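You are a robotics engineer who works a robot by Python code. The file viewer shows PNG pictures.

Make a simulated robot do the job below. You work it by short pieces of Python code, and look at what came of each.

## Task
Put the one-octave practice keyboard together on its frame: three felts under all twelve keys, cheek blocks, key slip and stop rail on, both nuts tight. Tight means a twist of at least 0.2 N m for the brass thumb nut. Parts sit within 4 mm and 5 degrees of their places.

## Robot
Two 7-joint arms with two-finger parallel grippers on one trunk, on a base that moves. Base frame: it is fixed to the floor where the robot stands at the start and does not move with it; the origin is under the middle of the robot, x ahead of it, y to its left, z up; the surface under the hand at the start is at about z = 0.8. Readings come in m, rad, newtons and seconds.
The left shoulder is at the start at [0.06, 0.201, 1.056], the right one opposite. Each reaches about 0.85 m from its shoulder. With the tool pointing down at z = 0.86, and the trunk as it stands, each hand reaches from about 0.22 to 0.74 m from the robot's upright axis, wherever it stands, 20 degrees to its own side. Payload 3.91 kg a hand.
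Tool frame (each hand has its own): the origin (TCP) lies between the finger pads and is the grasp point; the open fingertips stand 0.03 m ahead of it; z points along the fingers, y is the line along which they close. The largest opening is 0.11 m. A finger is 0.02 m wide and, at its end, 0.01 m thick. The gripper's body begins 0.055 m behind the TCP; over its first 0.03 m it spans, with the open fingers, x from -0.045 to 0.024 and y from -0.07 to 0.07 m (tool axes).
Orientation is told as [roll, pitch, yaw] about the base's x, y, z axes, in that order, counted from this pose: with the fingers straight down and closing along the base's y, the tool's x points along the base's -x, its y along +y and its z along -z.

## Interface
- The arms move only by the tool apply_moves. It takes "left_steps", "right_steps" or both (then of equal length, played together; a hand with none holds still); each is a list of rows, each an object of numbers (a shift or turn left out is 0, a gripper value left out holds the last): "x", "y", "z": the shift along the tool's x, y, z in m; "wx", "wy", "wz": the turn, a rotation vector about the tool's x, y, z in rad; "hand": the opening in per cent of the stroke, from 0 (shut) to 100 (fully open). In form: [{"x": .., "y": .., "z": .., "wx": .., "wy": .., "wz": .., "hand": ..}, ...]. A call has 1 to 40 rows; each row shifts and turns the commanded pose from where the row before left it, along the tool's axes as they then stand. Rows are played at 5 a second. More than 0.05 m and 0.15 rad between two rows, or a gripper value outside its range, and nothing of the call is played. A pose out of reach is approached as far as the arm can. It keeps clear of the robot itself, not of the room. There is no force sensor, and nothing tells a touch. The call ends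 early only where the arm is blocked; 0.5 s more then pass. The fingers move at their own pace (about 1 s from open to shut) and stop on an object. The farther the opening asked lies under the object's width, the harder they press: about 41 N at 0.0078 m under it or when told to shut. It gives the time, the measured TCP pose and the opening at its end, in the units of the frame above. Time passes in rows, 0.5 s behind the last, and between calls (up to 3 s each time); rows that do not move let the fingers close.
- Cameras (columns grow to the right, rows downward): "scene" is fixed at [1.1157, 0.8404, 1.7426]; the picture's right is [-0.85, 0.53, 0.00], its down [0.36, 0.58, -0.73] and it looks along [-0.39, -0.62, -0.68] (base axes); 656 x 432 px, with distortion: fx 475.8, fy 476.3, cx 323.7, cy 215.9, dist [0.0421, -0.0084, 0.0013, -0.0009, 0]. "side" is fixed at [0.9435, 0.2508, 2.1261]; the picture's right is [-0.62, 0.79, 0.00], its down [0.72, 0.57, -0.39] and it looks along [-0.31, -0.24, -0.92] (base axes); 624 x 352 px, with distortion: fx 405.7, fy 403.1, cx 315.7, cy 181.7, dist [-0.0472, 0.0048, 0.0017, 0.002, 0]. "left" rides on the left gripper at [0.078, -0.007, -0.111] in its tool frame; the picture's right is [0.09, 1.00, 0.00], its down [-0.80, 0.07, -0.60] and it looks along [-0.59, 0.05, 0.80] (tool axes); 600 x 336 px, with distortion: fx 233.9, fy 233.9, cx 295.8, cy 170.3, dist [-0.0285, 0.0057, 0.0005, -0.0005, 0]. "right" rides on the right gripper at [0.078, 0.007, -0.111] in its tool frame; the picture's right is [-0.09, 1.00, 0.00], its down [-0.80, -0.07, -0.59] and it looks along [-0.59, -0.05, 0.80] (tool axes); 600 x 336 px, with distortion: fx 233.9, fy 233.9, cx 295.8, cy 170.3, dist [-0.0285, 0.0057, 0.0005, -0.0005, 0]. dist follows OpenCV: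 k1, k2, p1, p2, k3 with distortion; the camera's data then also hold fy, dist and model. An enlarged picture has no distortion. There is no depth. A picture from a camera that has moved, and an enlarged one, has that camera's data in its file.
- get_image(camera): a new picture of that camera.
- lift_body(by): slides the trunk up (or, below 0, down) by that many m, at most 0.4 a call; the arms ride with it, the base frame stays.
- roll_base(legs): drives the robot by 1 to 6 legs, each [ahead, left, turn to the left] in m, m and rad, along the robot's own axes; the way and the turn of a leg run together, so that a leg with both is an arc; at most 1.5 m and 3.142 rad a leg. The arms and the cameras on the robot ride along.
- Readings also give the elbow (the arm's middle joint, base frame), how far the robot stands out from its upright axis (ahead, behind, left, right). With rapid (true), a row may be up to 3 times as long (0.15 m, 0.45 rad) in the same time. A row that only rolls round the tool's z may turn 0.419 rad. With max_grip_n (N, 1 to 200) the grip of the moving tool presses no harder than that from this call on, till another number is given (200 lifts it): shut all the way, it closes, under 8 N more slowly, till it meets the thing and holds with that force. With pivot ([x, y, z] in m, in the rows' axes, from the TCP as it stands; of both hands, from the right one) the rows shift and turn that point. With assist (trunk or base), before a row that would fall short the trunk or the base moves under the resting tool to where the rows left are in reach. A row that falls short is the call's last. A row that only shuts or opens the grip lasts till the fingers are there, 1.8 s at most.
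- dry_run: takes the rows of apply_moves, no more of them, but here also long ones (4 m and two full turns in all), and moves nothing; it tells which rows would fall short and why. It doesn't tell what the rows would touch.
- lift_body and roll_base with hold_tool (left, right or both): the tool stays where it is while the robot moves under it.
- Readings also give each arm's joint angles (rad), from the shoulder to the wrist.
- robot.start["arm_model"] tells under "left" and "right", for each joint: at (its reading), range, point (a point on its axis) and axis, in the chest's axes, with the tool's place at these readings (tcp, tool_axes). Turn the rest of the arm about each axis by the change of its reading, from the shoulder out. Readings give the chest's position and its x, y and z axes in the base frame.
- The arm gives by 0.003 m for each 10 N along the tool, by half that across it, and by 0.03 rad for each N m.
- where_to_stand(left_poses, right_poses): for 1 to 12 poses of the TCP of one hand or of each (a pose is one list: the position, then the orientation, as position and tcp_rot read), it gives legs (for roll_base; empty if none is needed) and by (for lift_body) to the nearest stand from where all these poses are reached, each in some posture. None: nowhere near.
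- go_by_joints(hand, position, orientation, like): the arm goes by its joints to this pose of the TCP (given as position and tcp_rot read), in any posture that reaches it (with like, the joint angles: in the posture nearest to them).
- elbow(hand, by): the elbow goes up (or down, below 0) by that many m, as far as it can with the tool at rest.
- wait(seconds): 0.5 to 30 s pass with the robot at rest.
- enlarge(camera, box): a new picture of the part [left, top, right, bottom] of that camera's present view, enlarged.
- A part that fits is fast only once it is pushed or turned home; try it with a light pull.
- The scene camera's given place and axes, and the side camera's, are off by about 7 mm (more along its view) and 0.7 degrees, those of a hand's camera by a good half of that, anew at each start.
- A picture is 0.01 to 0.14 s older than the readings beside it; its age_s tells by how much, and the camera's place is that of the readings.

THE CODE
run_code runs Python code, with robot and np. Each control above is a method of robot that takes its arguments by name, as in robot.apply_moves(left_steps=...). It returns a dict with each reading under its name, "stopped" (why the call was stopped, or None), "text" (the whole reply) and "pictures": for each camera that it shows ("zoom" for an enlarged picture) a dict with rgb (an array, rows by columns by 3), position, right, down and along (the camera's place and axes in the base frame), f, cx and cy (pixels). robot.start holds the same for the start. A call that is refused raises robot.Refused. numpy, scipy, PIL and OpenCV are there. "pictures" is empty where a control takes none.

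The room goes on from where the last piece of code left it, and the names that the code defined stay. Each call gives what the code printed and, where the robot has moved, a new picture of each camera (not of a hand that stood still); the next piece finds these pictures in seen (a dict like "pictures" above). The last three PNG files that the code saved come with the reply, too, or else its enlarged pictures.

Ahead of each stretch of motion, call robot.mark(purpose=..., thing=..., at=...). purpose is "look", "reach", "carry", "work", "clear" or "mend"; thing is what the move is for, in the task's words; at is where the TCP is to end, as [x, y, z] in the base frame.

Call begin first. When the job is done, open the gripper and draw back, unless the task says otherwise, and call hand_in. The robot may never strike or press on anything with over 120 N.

Request:
begin()

```text
The code runs in /workdir/runs/start0.
t: 0.0
left_position: [0.4206, 0.148, 1.1295]
left_tcp_rot: [-0.001, 0.002, 0.0]
left_grip_width: 0.11
left_joint angles: [-0.452, 0.26, -0.082, 1.581, -0.307, 1.44, 0.433]
left_elbow: [0.1377, 0.2754, 1.3775]
right_position: [0.3695, -0.2516, 1.119]
right_tcp_rot: [-0.001, 0.001, -0.004]
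right_grip_width: 0.1098
right_joint angles: [0.112, 0.017, 0.265, 1.773, -0.356, 1.415, 0.222]
right_elbow: [0.0666, -0.3178, 1.3699]
trunk travel left (down, up): [-0.5, 0.09]
robot x, y, heading: [-0.0029, -0.0023, -0.004]
stands out: [0.47, 0.287, 0.348, 0.386]
chest position: [0.0016, -0.0006, 1.0543]
chest axes: [[1.0, 0.0, -0.0013], [0.0, 1.0, 0.0002], [0.0013, -0.0002, 1.0]]
at 0 s; pictures: scene, right, left, side
```

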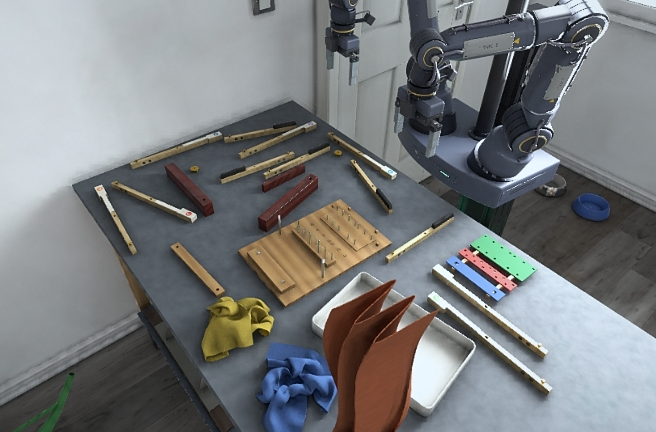

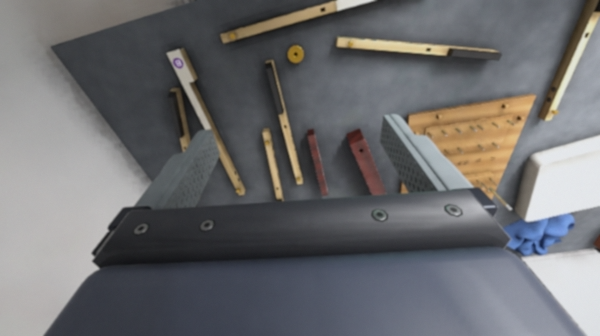

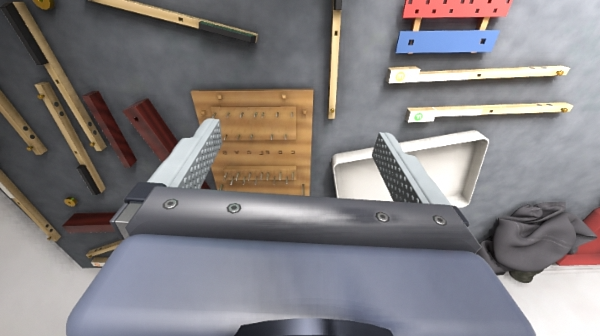

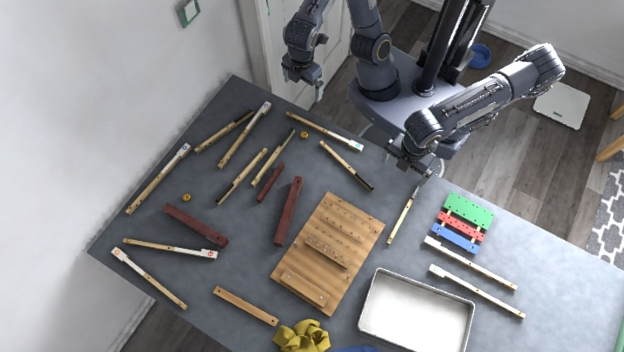

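```python
import json
print(robot.start.keys())
print(robot.start['text'] if 'text' in robot.start else '')
for k,v in robot.start['pictures'].items():
    print(k,{a:(b if a!='rgb' else b.shape) for a,b in v.items()})
print(robot.start['arm_model'])
r=robot.enlarge(camera='scene',box=[225,185,405,315])
print(r['text'])
print({a:(b if a!='rgb' else b.shape) for a,b in r['pictures']['zoom'].items()})
r=robot.enlarge(camera='side',box=[255,180,405,325])
r=robot.enlarge(camera='left',box=[180,80,330,200])
```

```text
dict_keys(['stopped', 'text', 't', 'left_position', 'left_tcp_rot', 'left_grip_width', 'left_joint angles', 'left_elbow', 'right_position', 'right_tcp_rot', 'right_grip_width', 'right_joint angles', 'right_elbow', 'trunk travel left (down, up)', 'robot x, y, heading', 'stands out', 'chest position', 'chest axes', 'pictures', 'arm_model'])
t: 0.0
left_position: [0.4206, 0.148, 1.1295]
left_tcp_rot: [-0.001, 0.002, 0.0]
left_grip_width: 0.11
left_joint angles: [-0.452, 0.26, -0.082, 1.581, -0.307, 1.44, 0.433]
left_elbow: [0.1377, 0.2754, 1.3775]
right_position: [0.3695, -0.2516, 1.119]
right_tcp_rot: [-0.001, 0.001, -0.004]
right_grip_width: 0.1098
right_joint angles: [0.112, 0.017, 0.265, 1.773, -0.356, 1.415, 0.222]
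right_elbow: [0.0666, -0.3178, 1.3699]
trunk travel left (down, up): [-0.5, 0.09]
robot x, y, heading: [-0.0029, -0.0023, -0.004]
stands out: [0.47, 0.287, 0.348, 0.386]
chest position: [0.0016, -0.0006, 1.0543]
chest axes: [[1.0, 0.0, -0.0013], [0.0, 1.0, 0.0002], [0.0013, -0.0002, 1.0]]
scene {'position': array([1.1157, 0.8404, 1.7426]), 'right': array([-0.8489,  0.5286,  0.    ]), 'down': array([ 0.3597,  0.5776, -0.7328]), 'along': array([-0.3873, -0.622 , -0.6805]), 'f': 475.8, 'cx': 323.7, 'cy': 215.9, 'fy': 476.3, 'dist': array([ 0.0421, -0.0084,  0.0013, -0.0009,  0.    ]), 'model': 'radial', 'age_s': 0.094, 'rgb': (432, 656, 3)}
right {'position': array([ 0.292 , -0.2441,  1.2321]), 'right': array([ 8.840e-02,  9.961e-01, -9.000e-04]), 'down': array([ 0.8007, -0.0705,  0.5948]), 'along': array([ 0.5925, -0.0533, -0.8038]), 'f': 233.9, 'cx': 295.8, 'cy': 170.3, 'fy': 233.9, 'dist': array([-0.0285,  0.0057,  0.0005, -0.0005,  0.    ]), 'model': 'radial', 'age_s': 0.026, 'rgb': (336, 600, 3)}
left {'position': array([0.3407, 0.1398, 1.2422]), 'right': array([-8.720e-02,  9.962e-01, -3.000e-04]), 'down': array([0.8016, 0.0704, 0.5938]), 'along': array([ 0.5915,  0.0516, -0.8047]), 'f': 233.9, 'cx': 295.8, 'cy': 170.3, 'fy': 233.9, 'dist': array([-0.0285,  0.0057,  0.0005, -0.0005,  0.    ]), 'model': 'radial', 'age_s': 0.034, 'rgb': (336, 600, 3)}
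side {'position': array([0.9435, 0.2508, 2.1261]), 'right': array([-0.6154,  0.7882,  0.    ]), 'down': array([ 0.7244,  0.5655, -0.3943]), 'along': array([-0.3108, -0.2426, -0.919 ]), 'f': 405.7, 'cx': 315.7, 'cy': 181.7, 'fy': 403.1, 'dist': array([-0.0472,  0.0048,  0.0017,  0.002 ,  0.    ]), 'model': 'radial', 'age_s': 0.042, 'rgb': (352, 624, 3)}
{'left': {'at': [-0.45204, 0.25918, -0.08238, 1.58109, -0.307, 1.43937, 0.43249], 'range': [[-2.25147, 2.25147], [-1.46608, 2.05949], [-2.56563, 2.56563], [0.03491, 2.6529], [-2.86234, 2.86234], [-2.00713, 2.00713], [-3.00197, 3.00197]], 'point': [[0.0588, 0.1464, -0.1509], [0.0586, 0.2017, 0.0003], [0.0819, 0.2246, 0.0962], [0.1361, 0.2782, 0.3202], [0.226, 0.2367, 0.3073], [0.417, 0.1485, 0.2798], [0.4171, 0.1485, 0.2098]], 'axis': [[-0.0012, 0.3431, 0.9393], [0.4372, 0.8449, -0.3081], [-0.2293, -0.2265, -0.9466], [0.3641, 0.882, -0.2992], [-0.9003, 0.4156, 0.1295], [0.4192, 0.9079, 0.0005], [-0.0017, 0.0002, 1.0]], 'slides': [False, False, False, False, False, False, False], 'tcp': [0.4174, 0.1485, 0.0748], 'tool_axes': [[-1.0, 0.0001, -0.0017], [0.0001, 1.0, -0.0002], [0.0017, -0.0002, -1.0]]}, 'right': {'at': [0.11153, 0.01693, 0.26529, 1.77343, -0.35517, 1.41616, 0.22218], 'range': [[-2.25147, 2.25147], [-1.46608, 2.05949], [-2.56563, 2.56563], [0.03491, 2.6529], [-2.86234, 2.86234], [-2.00713, 2.00713], [-3.00197, 3.00197]], 'point': [[0.0588, -0.146, -0.1508], [0.0586, -0.2012, 0.0003], [0.0602, -0.2361, 0.0955], [0.0639, -0.3176, 0.3176], [0.1602, -0.296, 0.3025], [0.3648, -0.2502, 0.2705], [0.3651, -0.2503, 0.2005]], 'axis': [[0.0012, 0.3427, -0.9395], [0.1108, 0.9336, 0.3407], [0.0155, -0.3444, 0.9387], [-0.1537, 0.9268, 0.3426], [0.9647, 0.2158, -0.1511], [-0.2185, 0.9758, -0.0013], [0.0032, -0.0006, -1.0]], 'slides':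 [False, False, False, False, False, False, False], 'tcp': [0.3655, -0.2503, 0.0655], 'tool_axes': [[-1.0, 0.0018, -0.0032], [0.0018, 1.0, -0.0006], [0.0032, -0.0006, -1.0]]}}
3.38 times; it has an f, cx and cy of its own
{'position': array([1.1157, 0.8404, 1.7426]), 'right': array([-0.8489,  0.5286,  0.    ]), 'down': array([ 0.3597,  0.5776, -0.7328]), 'along': array([-0.3873, -0.622 , -0.6805]), 'f': 1606.0, 'cx': 357.0, 'cy': 104.0, 'age_s': 0.094, 'rgb': (437, 656, 3)}
at 0 s; pictures: 002_zoom.png, 003_zoom.png, 004_zoom.png
```

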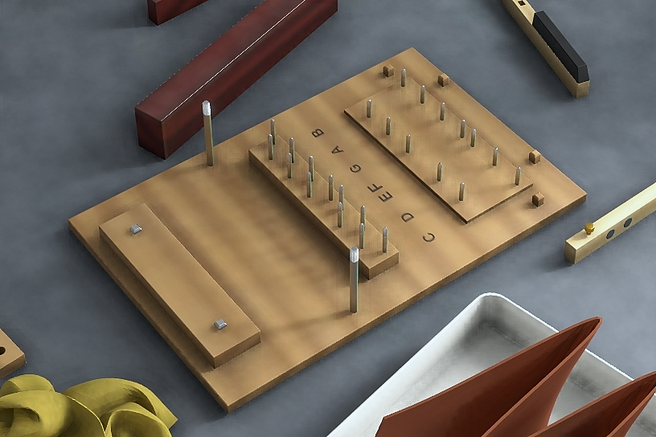

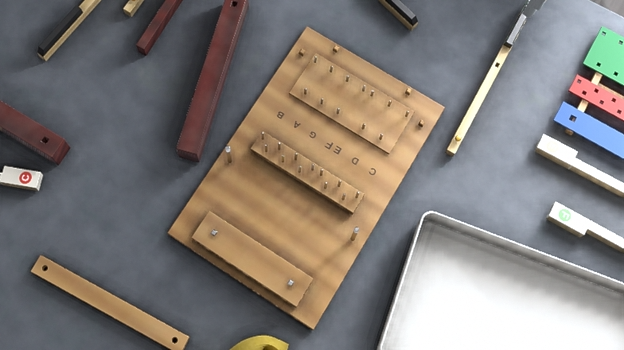

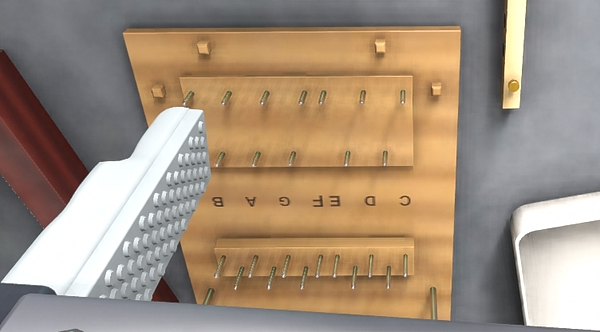

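```python
from PIL import Image
import cv2, os
Z={}
def zoom(cam,box,name=None):
    r=robot.enlarge(camera=cam,box=[int(b) for b in box])
    p=r['pictures']['zoom']
    if name: Z[name]=p
    return p
zoom('scene',[425,220,555,320],'s_felts')
zoom('side',[415,180,525,270],'d_felts')
zoom('left',[380,0,590,130],'l_felts')
```

```text
at 0 s; pictures: 005_zoom.png, 006_zoom.png, 007_zoom.png
```

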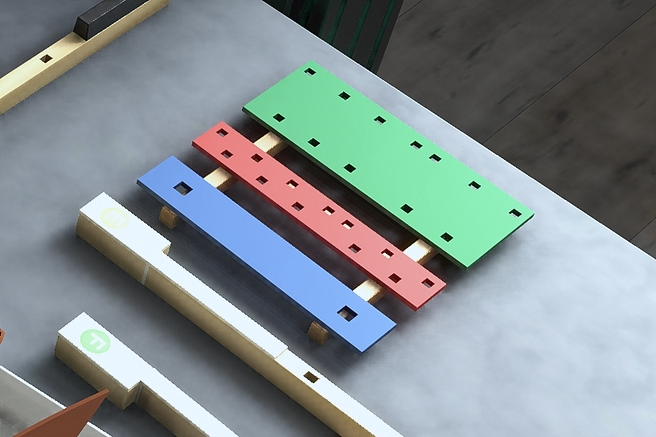

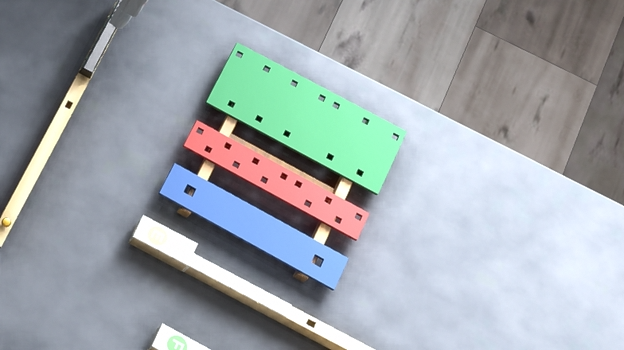

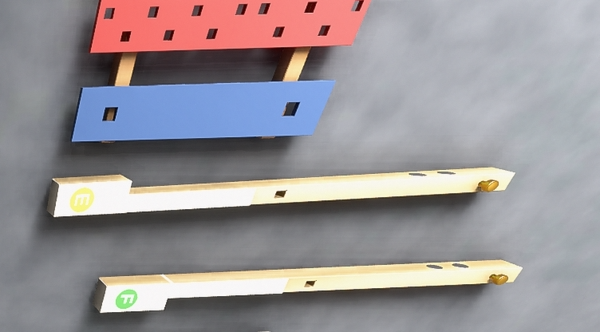

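```python
zoom('scene',[200,105,350,205],'s_a')
zoom('scene',[290,115,440,225],'s_b')
zoom('scene',[80,120,260,260],'s_c')
```

```text
at 0 s; pictures: 008_zoom.png, 009_zoom.png, 010_zoom.png
```

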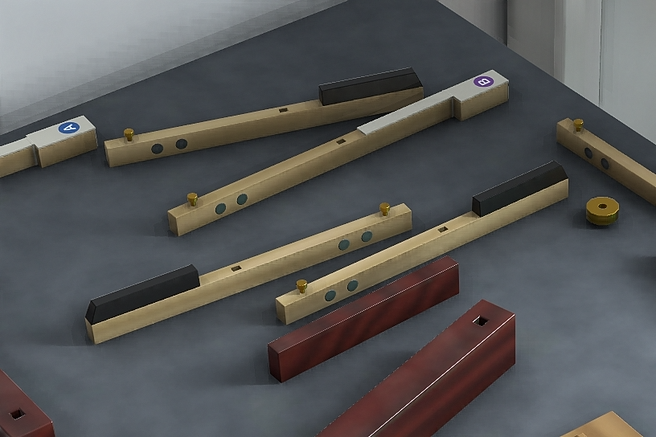

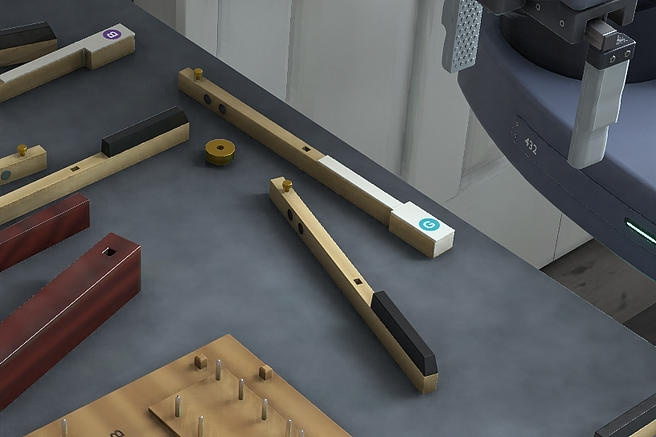

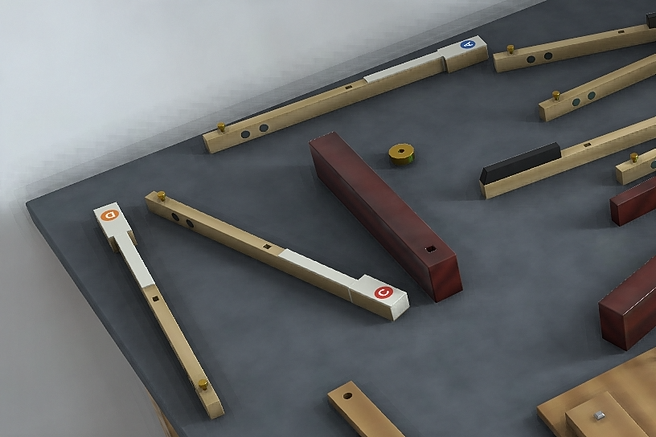

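```python
zoom('side',[180,90,330,210],'d_a')
zoom('side',[270,100,430,250],'d_b')
zoom('side',[100,130,300,335],'d_c')
```

```text
at 0 s; pictures: 011_zoom.png, 012_zoom.png, 013_zoom.png
```

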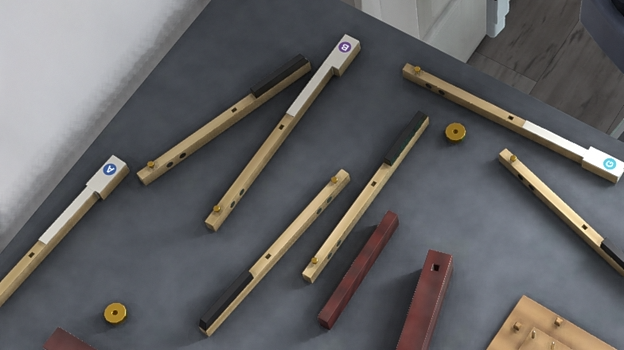

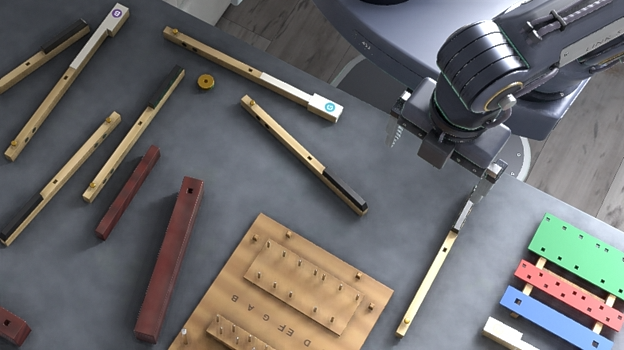

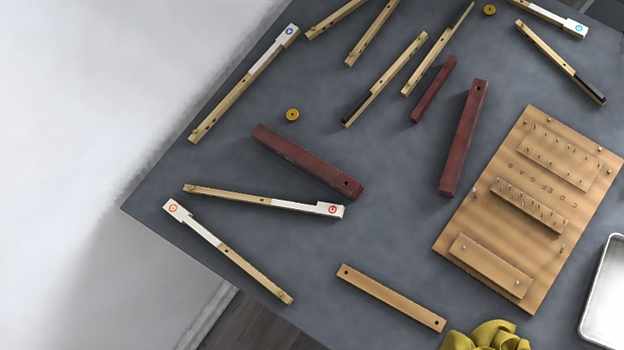

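```python
import time
from scipy.spatial.transform import Rotation as Rot
from scipy.optimize import least_squares
from PIL import ImageDraw
def camR(p):
    R=np.array([p['right'],p['down'],p['along']],float)
    U,_,Vt=np.linalg.svd(R); return U@Vt   # world->cam
def proj(p,X,R=None,C=None):
    X=np.atleast_2d(np.asarray(X,float))
    if R is None: R=camR(p)
    if C is None: C=np.asarray(p['position'])
    Y=(X-C)@R.T
    x=Y[:,0]/Y[:,2]; y=Y[:,1]/Y[:,2]
    if p.get('dist') is not None:
        k1,k2,p1,p2,k3=p['dist']; r2=x*x+y*y; k=1+k1*r2+k2*r2*r2+k3*r2**3
        x,y=x*k+2*p1*x*y+p2*(r2+2*x*x), y*k+p1*(r2+2*y*y)+2*p2*x*y
    return np.stack([p['f']*x+p['cx'],p.get('fy',p['f'])*y+p['cy']],1)
def ray(p,uv,R=None):
    uv=np.atleast_2d(np.asarray(uv,float))
    if R is None: R=camR(p)
    x=(uv[:,0]-p['cx'])/p['f']; y=(uv[:,1]-p['cy'])/p.get('fy',p['f'])
    if p.get('dist') is not None:
        k1,k2,p1,p2,k3=p['dist']; x0,y0=x.copy(),y.copy()
        for _ in range(20):
            r2=x*x+y*y; k=1+k1*r2+k2*r2*r2+k3*r2**3
            x,y=(x0-2*p1*x*y-p2*(r2+2*x*x))/k,(y0-p1*(r2+2*y*y)-2*p2*x*y)/k
    d=np.stack([x,y,np.ones_like(x)],1)@R
    return d/np.linalg.norm(d,axis=1,keepdims=True)
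def onz(p,uv,z):
    d=ray(p,uv); C=np.asarray(p['position'])
    return C+d*((z-C[2])/d[:,2])[:,None]
def tri(obs):
    A=np.zeros((3,3)); b=np.zeros(3); L=[]
    for p,uv in obs:
        d=ray(p,uv)[0]; C=np.asarray(p['position']); M=np.eye(3)-np.outer(d,d); A+=M; b+=M@C; L.append((M,C))
    X=np.linalg.solve(A,b)
    return X,[np.linalg.norm(M@(X-C)) for M,C in L]
def ortho(p,x0,x1,y0,y1,z,res):
    # picture up = +x, left = +y
    xs=np.arange(x1,x0,-res); ys=np.arange(y1,y0,-res)
    XX,YY=np.meshgrid(xs,ys,indexing='ij')
    uv=proj(p,np.stack([XX.ravel(),YY.ravel(),np.full(XX.size,z)],1)).astype(np.float32)
    return cv2.remap(np.ascontiguousarray(p['rgb']),uv[:,0].reshape(XX.shape),uv[:,1].reshape(XX.shape),cv2.INTER_CUBIC)
def grid_ortho(im,x0,x1,y0,y1,res,step):
    im=Image.fromarray(im); d=ImageDraw.Draw(im,'RGBA')
    for x in np.arange(np.ceil(x0/step)*step,x1,step):
        r=(x1-x)/res; d.line([(0,r),(im.width,r)],fill=(255,255,0,70)); d.text((2,r),'%.2f'%x,fill=(255,255,0,255))
    for y in np.arange(np.ceil(y0/step)*step,y1,step):
        c=(y1-y)/res; d.line([(c,0),(c,im.height)],fill=(255,255,0,70)); d.text((c+2,2),'%.2f'%y,fill=(255,255,0,255))
    return im
S0=robot.start['pictures']
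for c in ['side','scene']:
    grid_ortho(ortho(S0[c],0.15,0.95,-0.7,0.65,0.81,0.001),0.15,0.95,-0.7,0.65,0.001,0.1).save(f'o_{c}.png')
print(os.listdir('.'))
```

```text
['now.json', '.link', 'o_scene.png', '.new', '.mark', '.shown', 'printed.txt', 'pics', 'o_side.png']
at 0 s; pictures: o_side.png, o_scene.png
```

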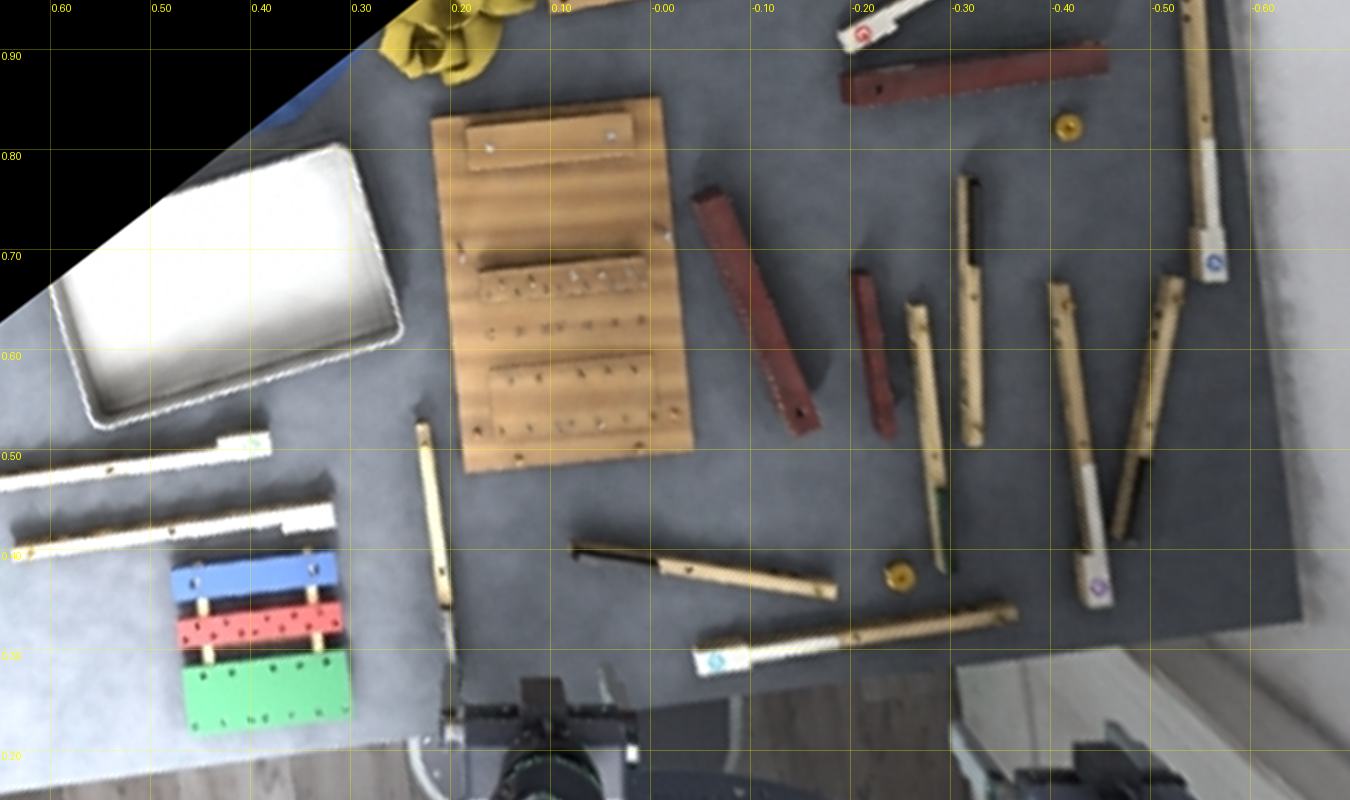

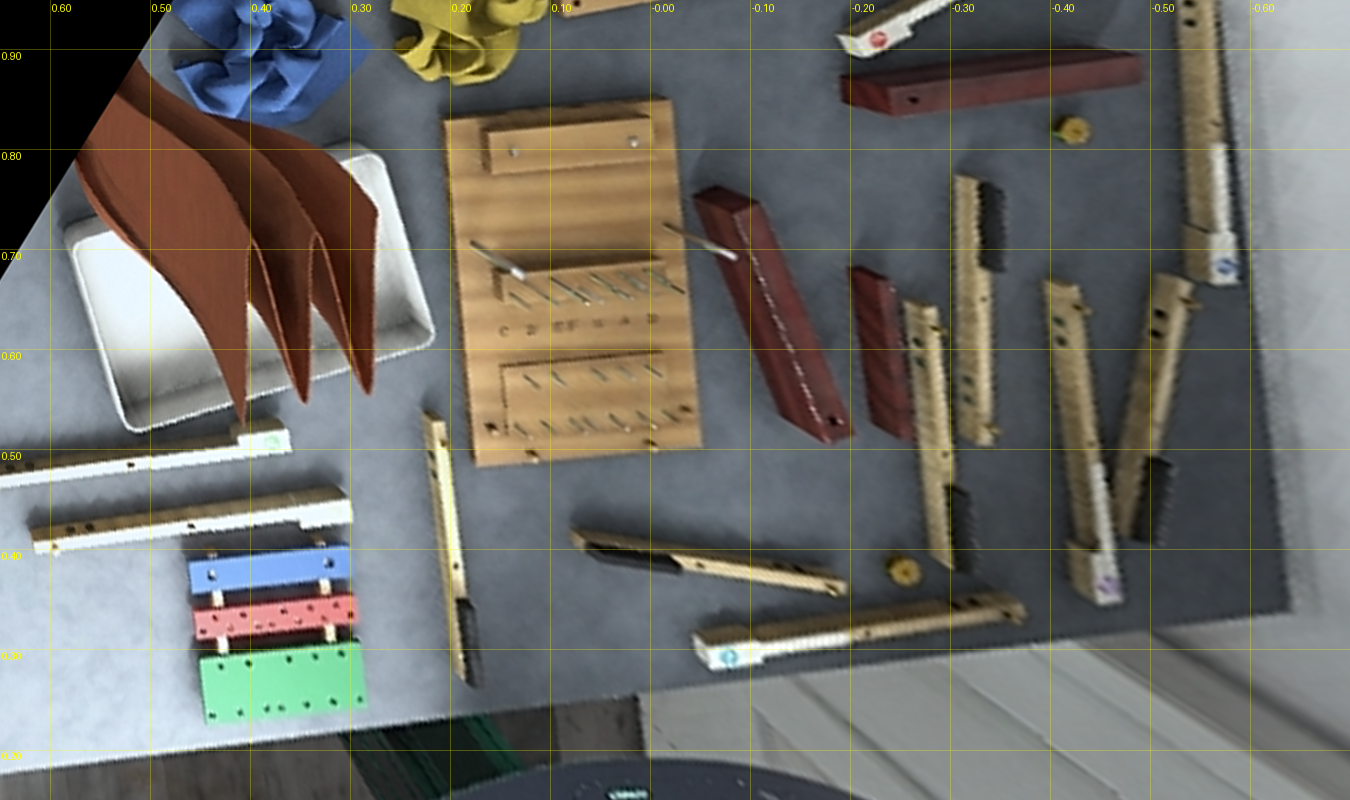

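```python
grid_ortho(ortho(S0['side'],-0.4,1.3,-0.9,0.9,0.80,0.0015),-0.4,1.3,-0.9,0.9,0.0015,0.1).save('o_side.png')
p=zoom('scene',[0,170,330,432]); Image.fromarray(p['rgb']).save('a.png')
p=zoom('scene',[380,0,656,260]); Image.fromarray(p['rgb']).save('b.png')
```

```text
at 0 s; pictures: o_side.png, a.png, b.png
```

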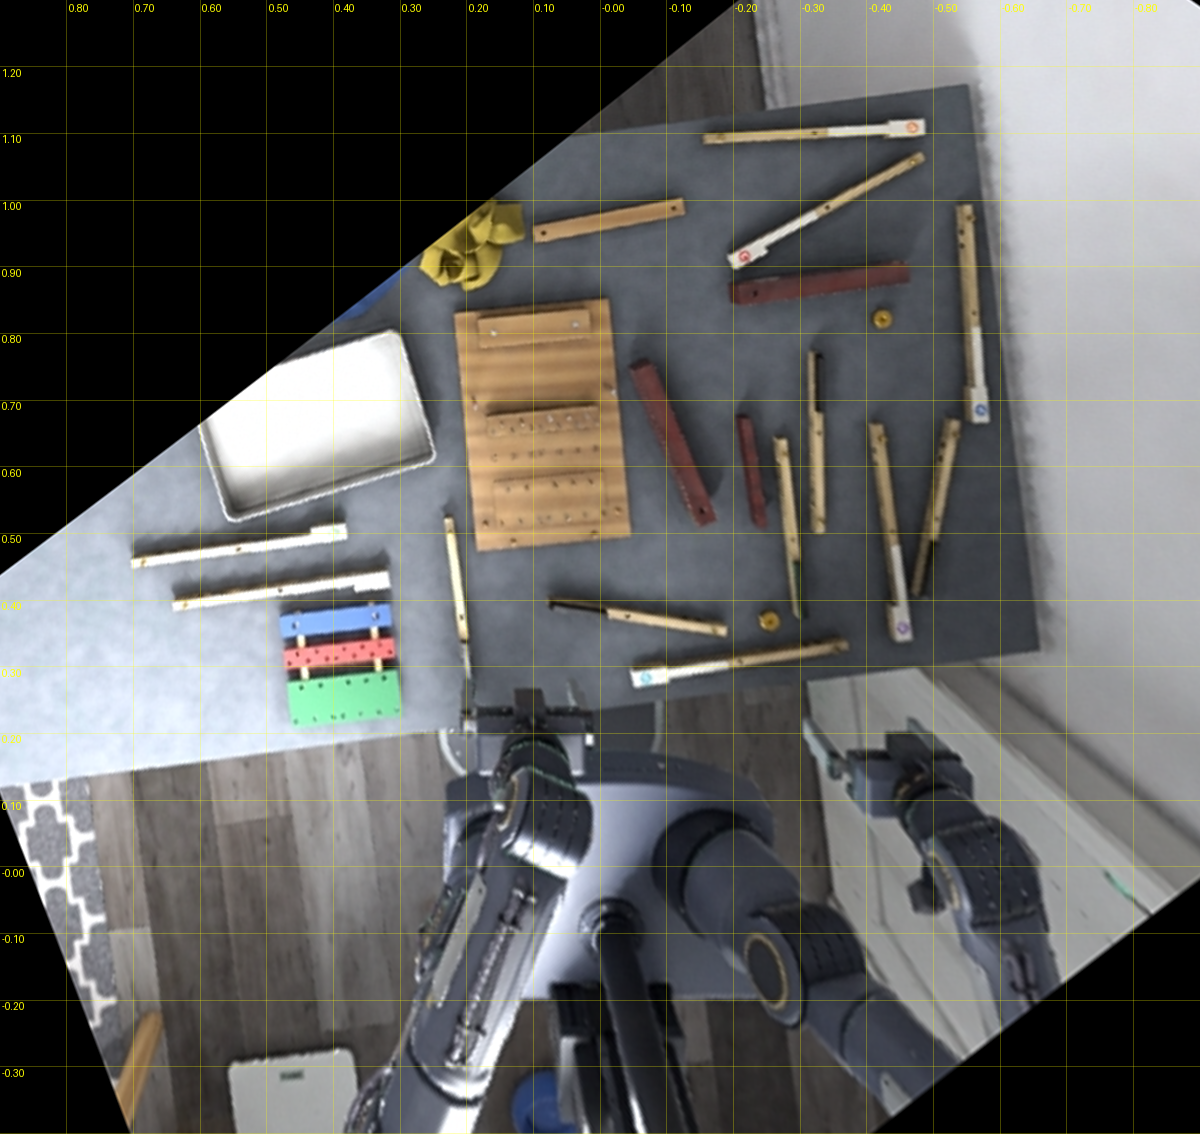

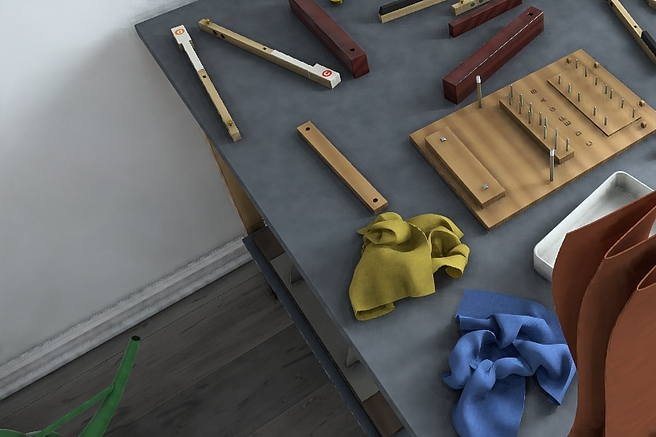

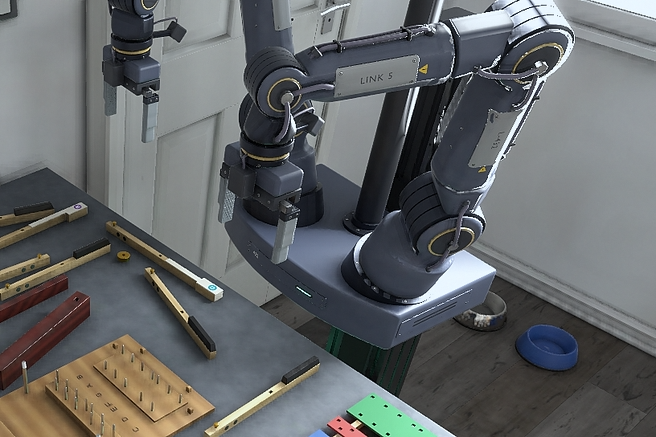

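```python
for box in [[225,185,334,257],[260,200,369,272],[260,200,340,253],[0,0,109,72],[0,0,656,432]]:
    t=time.time(); r=robot.enlarge(camera='scene',box=box); p=r['pictures']['zoom']
    print(box,r['text'],p['f'],p['cx'],p['cy'],p['rgb'].shape,time.time()-t)
for box in [[200,80,300,136],[0,0,100,56],[0,0,600,336]]:
    t=time.time(); r=robot.enlarge(camera='left',box=box); p=r['pictures']['zoom']
    print(box,r['text'],p['f'],p['cx'],p['cy'],p['rgb'].shape,time.time()-t,p['position'])
for name,pose in [('D',[1.10,-0.32,0.84,0,0,1.57]),('C',[0.98,-0.34,0.84,0,0,-1.0]),('A',[0.83,-0.56,0.84,0,0,0]),('rail',[0.97,-0.02,0.84,0,0,1.57]),('frame',[0.68,0.1,0.87,0,0,0.1]),('back',[0.81,0.1,0.86,0,0,0.1])]:
    for h in ['left','right']:
        r=robot.where_to_stand(**{h+'_poses':[pose]})
        print(name,h,r['text'])
Image.fromarray(p['rgb']).save('a.png')
```

```text
[225, 185, 334, 257] 6.03 times; it has an f, cx and cy of its own 2869.0 593.8 187.7 (437, 656, 3) 1.504568099975586
[260, 200, 369, 272] 6.02 times; it has an f, cx and cy of its own 2864.8 383.0 97.8 (437, 656, 3) 1.4825901985168457
[260, 200, 340, 253] 8.21 times; it has an f, cx and cy of its own 3907.3 522.3 131.6 (437, 656, 3) 1.1847362518310547
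[0, 0, 109, 72] 6.11 times; it has an f, cx and cy of its own 2906.7 1941.9 1299.6 (437, 656, 3) 0.8430938720703125
[0, 0, 656, 432] 1.02 times; it has an f, cx and cy of its own 484.1 323.2 218.8 (437, 656, 3) 1.401972770690918
[200, 80, 300, 136] 5.84 times; it has an f, cx and cy of its own 1366.8 569.7 532.6 (332, 600, 3) 0.8111081123352051 [0.3407 0.1398 1.2422]
[0, 0, 100, 56] 5.56 times; it has an f, cx and cy of its own 1300.1 1707.1 982.3 (332, 600, 3) 0.7941892147064209 [0.3407 0.1398 1.2422]
[0, 0, 600, 336] 0.95 times; it has an f, cx and cy of its own 222.5 295.0 168.6 (332, 600, 3) 0.9979686737060547 [0.3407 0.1398 1.2422]
D left legs: None
by: None
D right legs: None
by: None
C left legs: None
by: None
C right legs: [[0.225, -0.225, 0.0], [0.0, 0.0, 1.047]]
by: -0.2
A left legs: None
by: None
A right legs: [[0.225, -0.225, 0.0], [0.0, 0.0, 0.524]]
by: -0.2
rail left legs: None
by: None
rail right legs: [[1.2, 0.6, 0.0], [0.0, 0.0, -1.047]]
by: -0.2
frame left legs: [[0.15, -0.075, 0.0]]
by: -0.2
frame right legs: [[0.15, 0.075, 0.0], [0.0, 0.0, 0.262]]
by: -0.2
back left legs: [[0.225, -0.15, 0.0], [0.0, 0.0, -0.262]]
by: -0.2
back right legs: [[0.15, 0.075, 0.0], [0.0, 0.0, 1.047]]
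by: -0.2
at 0 s; pictures: scene, side, a.png
```

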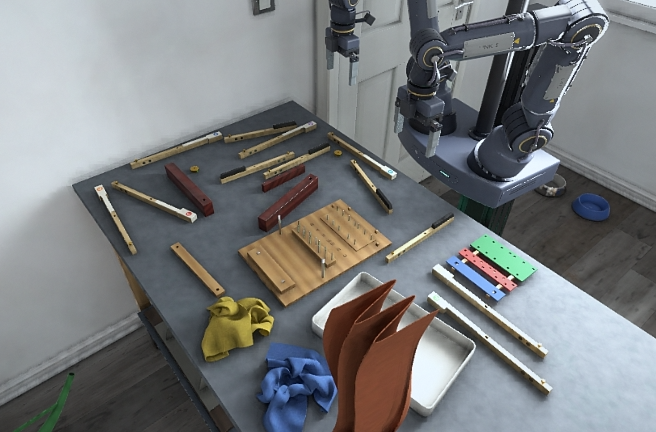

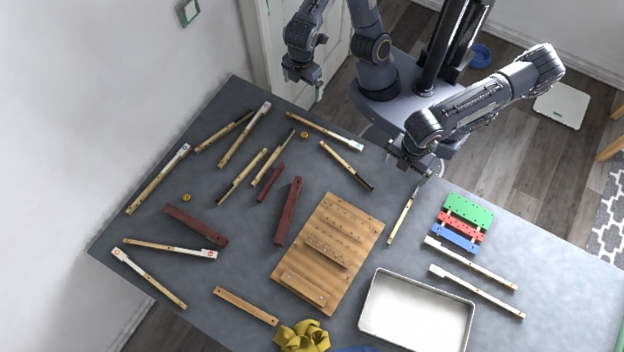

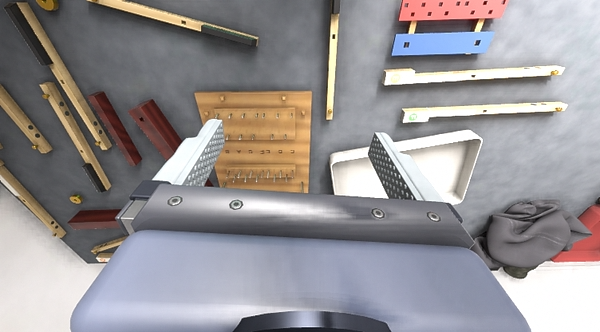

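```python
p=zoom('side',[330,0,560,200],'d_robot'); Image.fromarray(p['rgb']).save('a.png')
p=zoom('scene',[420,120,580,260],'s_robot'); Image.fromarray(p['rgb']).save('b.png')
p=zoom('scene',[100,240,300,432],'s_under'); Image.fromarray((255*(p['rgb']/255.)**0.5).astype(np.uint8)).save('c.png')
```

```text
at 0 s; pictures: a.png, b.png, c.png
```

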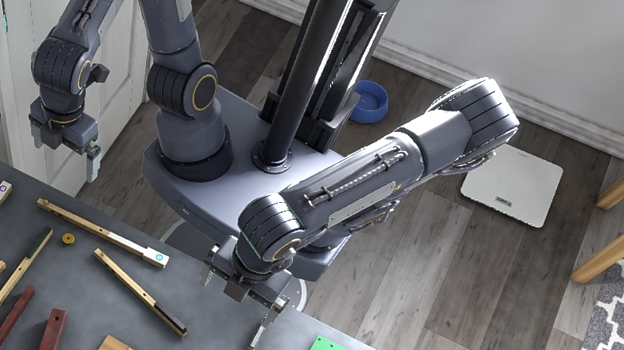

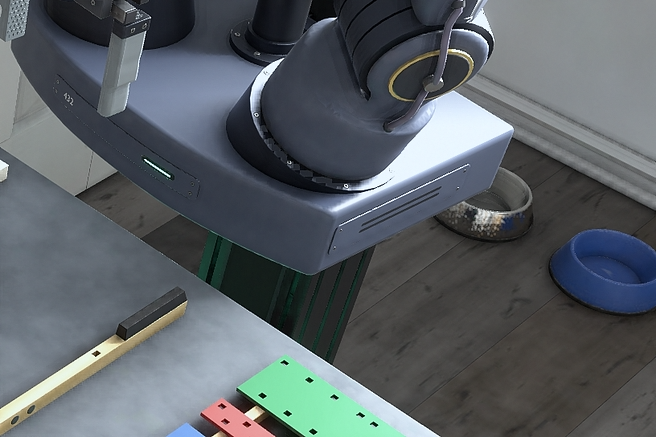

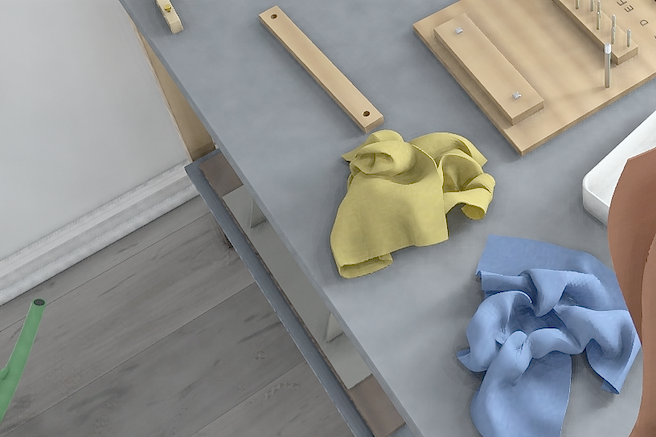

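```python
np.set_printoptions(precision=4,suppress=True,linewidth=160)
def show(p,name,scale=1.0,gamma=1.0,pts=None,lines=None,grid=0,crop=None):
    im=p['rgb']
    if gamma!=1: im=(255*(im/255.)**gamma).astype(np.uint8)
    ox=oy=0
    if crop is not None:
        ox,oy=int(max(0,crop[0])),int(max(0,crop[1])); im=im[oy:int(crop[3]),ox:int(crop[2])]
    im=Image.fromarray(np.ascontiguousarray(im))
    if scale!=1: im=im.resize((int(im.width*scale),int(im.height*scale)),Image.BICUBIC)
    d=ImageDraw.Draw(im,'RGBA')
    T=lambda q:((q[0]-ox+0.5)*scale-0.5,(q[1]-oy+0.5)*scale-0.5)
    if grid:
        for u in range(0,p['rgb'].shape[1],grid):
            x=T((u,0))[0]; d.line([(x,0),(x,im.height)],fill=(255,255,0,50)); d.text((x+2,1),str(u),fill=(255,255,0,255))
        for v in range(0,p['rgb'].shape[0],grid):
            y=T((0,v))[1]; d.line([(0,y),(im.width,y)],fill=(255,255,0,50)); d.text((1,y+1),str(v),fill=(255,255,0,255))
    if lines is not None:
        for L in lines:
            L=np.asarray(L,float)
            P=np.concatenate([np.linspace(a,b,6) for a,b in zip(L[:-1],L[1:])])
            if ((P-p['position'])@p['along']).min()<0.01: continue
            d.line([T(q) for q in proj(p,P)],fill=(0,255,255,200),width=1)
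    if pts is not None:
        for q in proj(p,pts):
            x,y=T(q); d.line([(x-4,y),(x+4,y)],fill=(255,0,255,255)); d.line([(x,y-4),(x,y+4)],fill=(255,0,255,255))
    if name: im.save(name)
    return im
for z in [0.8,0.82,0.84,0.86,0.88,0.9,0.92]:
    print(z,onz(Z['s_robot'],[[333,197],[312,275],[514,127],[492,185]],z)[:,:2].ravel(), onz(Z['d_robot'],[[330,266],[146,156]],z)[:,:2].ravel())
print('table corners',tri([(S0['scene'],[292.5,100]),(S0['side'],[232.5,74])]),tri([(S0['scene'],[72,186]),(S0['side'],[87,251])]))
for z in [0.0,0.1,0.2,0.3,0.4]:
    print('shelf',z,onz(Z['s_under'],[[186,168],[362,436],[214,150]],z)[:,:2].ravel(),'base',onz(Z['d_robot'],[[165,245],[184,220],[305,290],[298,312]],z)[:,:2].ravel())
show(Z['d_robot'],'a.png',2,0.7,grid=50)
p=zoom('side',[350,110,460,190],'d_base'); show(p,'b.png',1.5,0.6,grid=50)
```

```text
0.8 [ 0.0281  0.1441  0.1339  0.2161 -0.2244  0.1625 -0.1232  0.2156] [ 0.0731  0.2383  0.0849 -0.2465]
0.82 [ 0.0512  0.1588  0.1547  0.2293 -0.196   0.1769 -0.0969  0.2288] [ 0.0862  0.2385  0.0979 -0.239 ]
0.84 [ 0.0743  0.1736  0.1755  0.2426 -0.1675  0.1912 -0.0706  0.2421] [ 0.0993  0.2387  0.1108 -0.2315]
0.86 [ 0.0974  0.1884  0.1964  0.2558 -0.1391  0.2056 -0.0443  0.2554] [ 0.1125  0.2388  0.1238 -0.224 ]
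0.88 [ 0.1204  0.2032  0.2172  0.2691 -0.1107  0.22   -0.018   0.2686] [ 0.1256  0.239   0.1367 -0.2165]
0.9 [ 0.1435  0.2179  0.238   0.2823 -0.0822  0.2344  0.0082  0.2819] [ 0.1387  0.2392  0.1497 -0.209 ]
0.92 [ 0.1666  0.2327  0.2589  0.2956 -0.0538  0.2488  0.0345  0.2951] [ 0.1518  0.2394  0.1626 -0.2015]
table corners (array([ 0.3238, -0.6636,  0.7942]), [np.float64(0.0006909997877084622), np.float64(0.0006909997877085802)]) (array([ 1.1686, -0.5513,  0.798 ]), [np.float64(0.0025868831120223696), np.float64(0.002586883112022205)])
shelf 0.0 [ 1.1456 -0.6494  1.0566  0.0065  1.0871 -0.6627] base [-0.1669 -0.2699 -0.2921 -0.2755 -0.3185  0.21   -0.2328  0.234 ]
shelf 0.1 [ 1.1439 -0.5639  1.06    0.0544  1.0888 -0.5765] base [-0.1146 -0.2454 -0.234  -0.2508 -0.2592  0.2119 -0.1775  0.2348]
shelf 0.2 [ 1.1421 -0.4784  1.0634  0.1022  1.0904 -0.4902] base [-0.0624 -0.2209 -0.1759 -0.226  -0.1998  0.2139 -0.1221  0.2356]
shelf 0.3 [ 1.1404 -0.3929  1.0668  0.1501  1.092  -0.404 ] base [-0.0102 -0.1964 -0.1178 -0.2013 -0.1405  0.2158 -0.0668  0.2363]
shelf 0.4 [ 1.1387 -0.3074  1.0702  0.1979  1.0937 -0.3177] base [ 0.042  -0.1719 -0.0597 -0.1765 -0.0811  0.2177 -0.0115  0.2371]
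at 0 s; pictures: a.png, b.png
```

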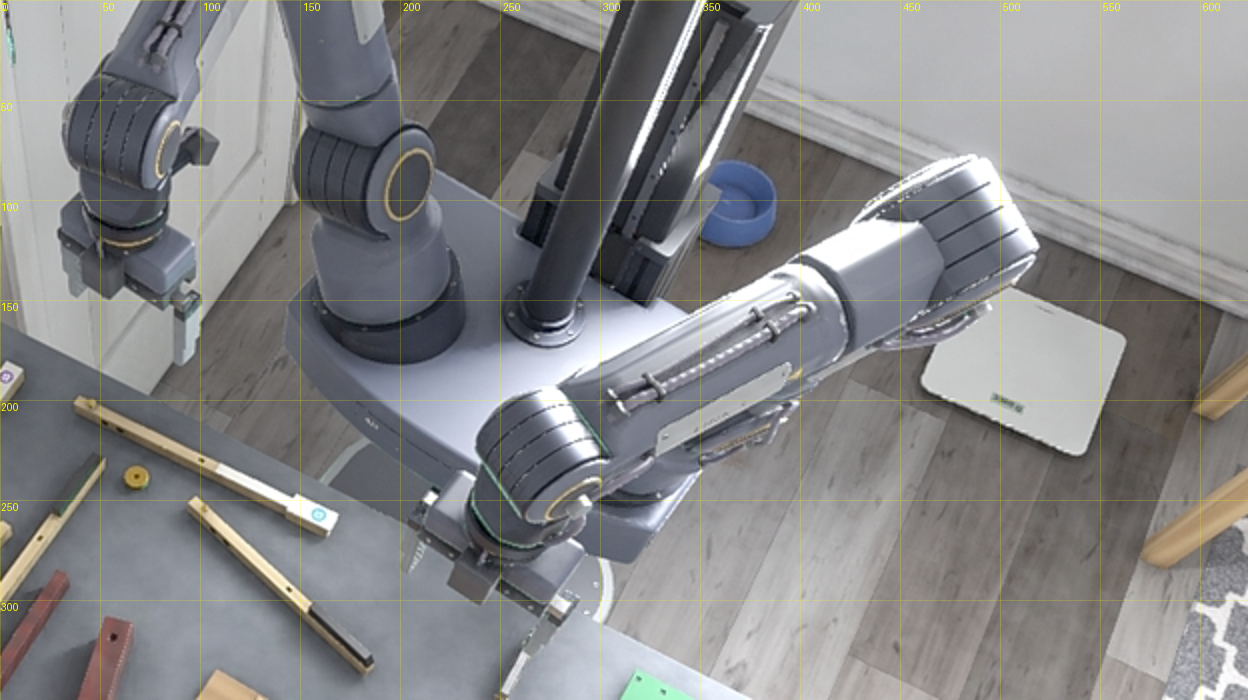

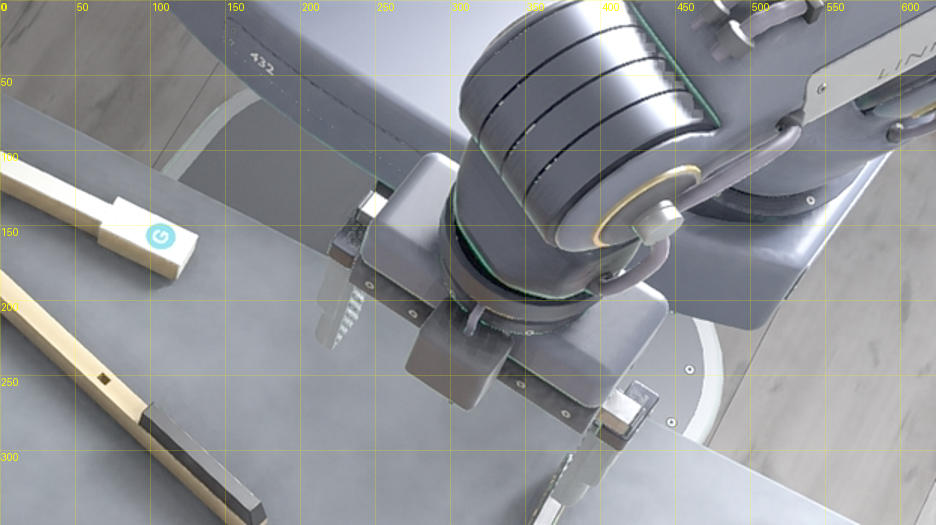

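```python
for y in [-0.32,0.0]:
  for x in [0.8,0.85,0.9,0.95,1.0,1.04,1.08,1.12]:
    out=[]
    for yaw in [0,1.57,-1.57]:
        r=robot.where_to_stand(right_poses=[[x,y,0.86,0,0,yaw]])
        out.append((r.get('legs'),r.get('by')))
    print(y,x,out)
for x in [1.0,1.1,1.15,1.2,1.25,1.3]:
    r=robot.where_to_stand(right_poses=[[x,-0.2,1.1,0,-1.57,0]],left_poses=[[x,0.2,1.1,0,-1.57,0]])
    print(x,r.get('legs'),r.get('by'))
```

```text
-0.32 0.8 [([[0.225, -0.075, 0.0], [0.0, 0.0, 0.262]], -0.2), ([[0.225, -0.075, 0.0], [0.0, 0.0, 0.262]], -0.2), ([[0.225, -0.075, 0.0], [0.0, 0.0, 0.262]], -0.2)]
-0.32 0.85 [([[0.225, -0.15, 0.0], [0.0, 0.0, 0.524]], -0.2), ([[0.225, -0.15, 0.0], [0.0, 0.0, 0.524]], -0.2), ([[0.225, -0.15, 0.0], [0.0, 0.0, 0.524]], -0.2)]
-0.32 0.9 [([[0.225, -0.225, 0.0], [0.0, 0.0, 1.047]], -0.2), ([[0.225, -0.225, 0.0], [0.0, 0.0, 1.047]], -0.2), ([[0.225, -0.225, 0.0], [0.0, 0.0, 1.047]], -0.2)]
-0.32 0.95 [([[0.225, -0.225, 0.0], [0.0, 0.0, 1.047]], -0.2), ([[0.225, -0.225, 0.0], [0.0, 0.0, 1.047]], -0.2), ([[0.225, -0.225, 0.0], [0.0, 0.0, 1.047]], -0.2)]
-0.32 1.0 [([[0.225, -0.225, 0.0], [0.0, 0.0, 1.047]], -0.2), ([[0.225, -0.225, 0.0], [0.0, 0.0, 1.047]], -0.2), ([[0.225, -0.225, 0.0], [0.0, 0.0, 1.047]], -0.2)]
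-0.32 1.04 [(None, None), (None, None), (None, None)]
-0.32 1.08 [(None, None), (None, None), (None, None)]
-0.32 1.12 [(None, None), (None, None), (None, None)]
0.0 0.8 [([[0.15, 0.0, 0.0], [0.0, 0.0, 1.047]], -0.2), ([[0.15, 0.0, 0.0], [0.0, 0.0, 1.047]], -0.2), ([[0.15, 0.0, 0.0], [0.0, 0.0, 1.047]], -0.2)]
0.0 0.85 [([[0.15, 0.0, 0.0], [0.0, 0.0, 1.047]], -0.2), ([[0.15, 0.0, 0.0], [0.0, 0.0, 1.047]], -0.2), ([[0.15, 0.0, 0.0], [0.0, 0.0, 1.047]], -0.2)]
0.0 0.9 [([[0.15, 0.0, 0.0], [0.0, 0.0, 1.047]], -0.2), ([[0.15, 0.0, 0.0], [0.0, 0.0, 1.047]], -0.2), ([[0.15, 0.0, 0.0], [0.0, 0.0, 1.047]], -0.2)]
0.0 0.95 [([[1.2, 0.6, 0.0], [0.0, 0.0, -1.047]], -0.2), ([[1.2, 0.6, 0.0], [0.0, 0.0, -1.047]], -0.2), ([[1.2, 0.6, 0.0], [0.0, 0.0, -1.047]], -0.2)]
0.0 1.0 [([[1.2, 0.6, 0.0], [0.0, 0.0, -1.047]], -0.2), ([[1.2, 0.6, 0.0], [0.0, 0.0, -1.047]], -0.2), ([[1.2, 0.6, 0.0], [0.0, 0.0, -1.047]], -0.2)]
0.0 1.04 [([[1.2, 0.6, 0.0], [0.0, 0.0, -1.047]], -0.2), ([[1.2, 0.6, 0.0], [0.0, 0.0, -1.047]], -0.2), ([[1.2, 0.6, 0.0], [0.0, 0.0, -1.047]], -0.2)]
0.0 1.08 [([[1.2, 0.6, 0.0], [0.0, 0.0, -1.047]], -0.2), ([[1.2, 0.6, 0.0], [0.0, 0.0, -1.047]], -0.2), ([[1.2, 0.6, 0.0], [0.0, 0.0, -1.047]], -0.2)]
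0.0 1.12 [([[1.2, 0.6, 0.0], [0.0, 0.0, -1.047]], -0.2), ([[1.2, 0.6, 0.0], [0.0, 0.0, -1.047]], -0.2), ([[1.2, 0.6, 0.0], [0.0, 0.0, -1.047]], -0.2)]
1.0 [[0.225, -0.075, 0.0]] -0.2
1.1 None None
1.15 None None
1.2 None None
1.25 None None
1.3 None None
at 0 s; pictures: scene, side
```

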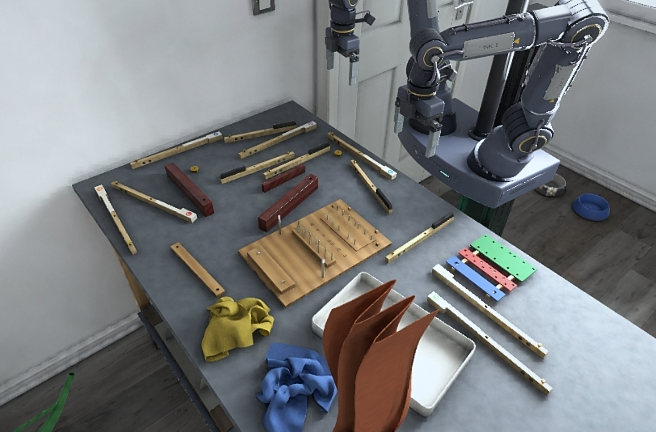

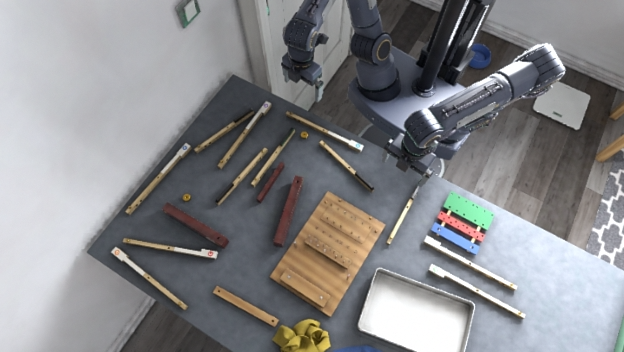

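```python
p=zoom('scene',[295,192,400,262],'s_f1'); show(p,'a.png',2,1,grid=50)
p=zoom('scene',[265,205,370,285],'s_f2'); show(p,'b.png',2,1,grid=50)
p=zoom('scene',[232,232,342,310],'s_f3'); show(p,'c.png',2,1,grid=50)
```

```text
at 0 s; pictures: a.png, b.png, c.png
```

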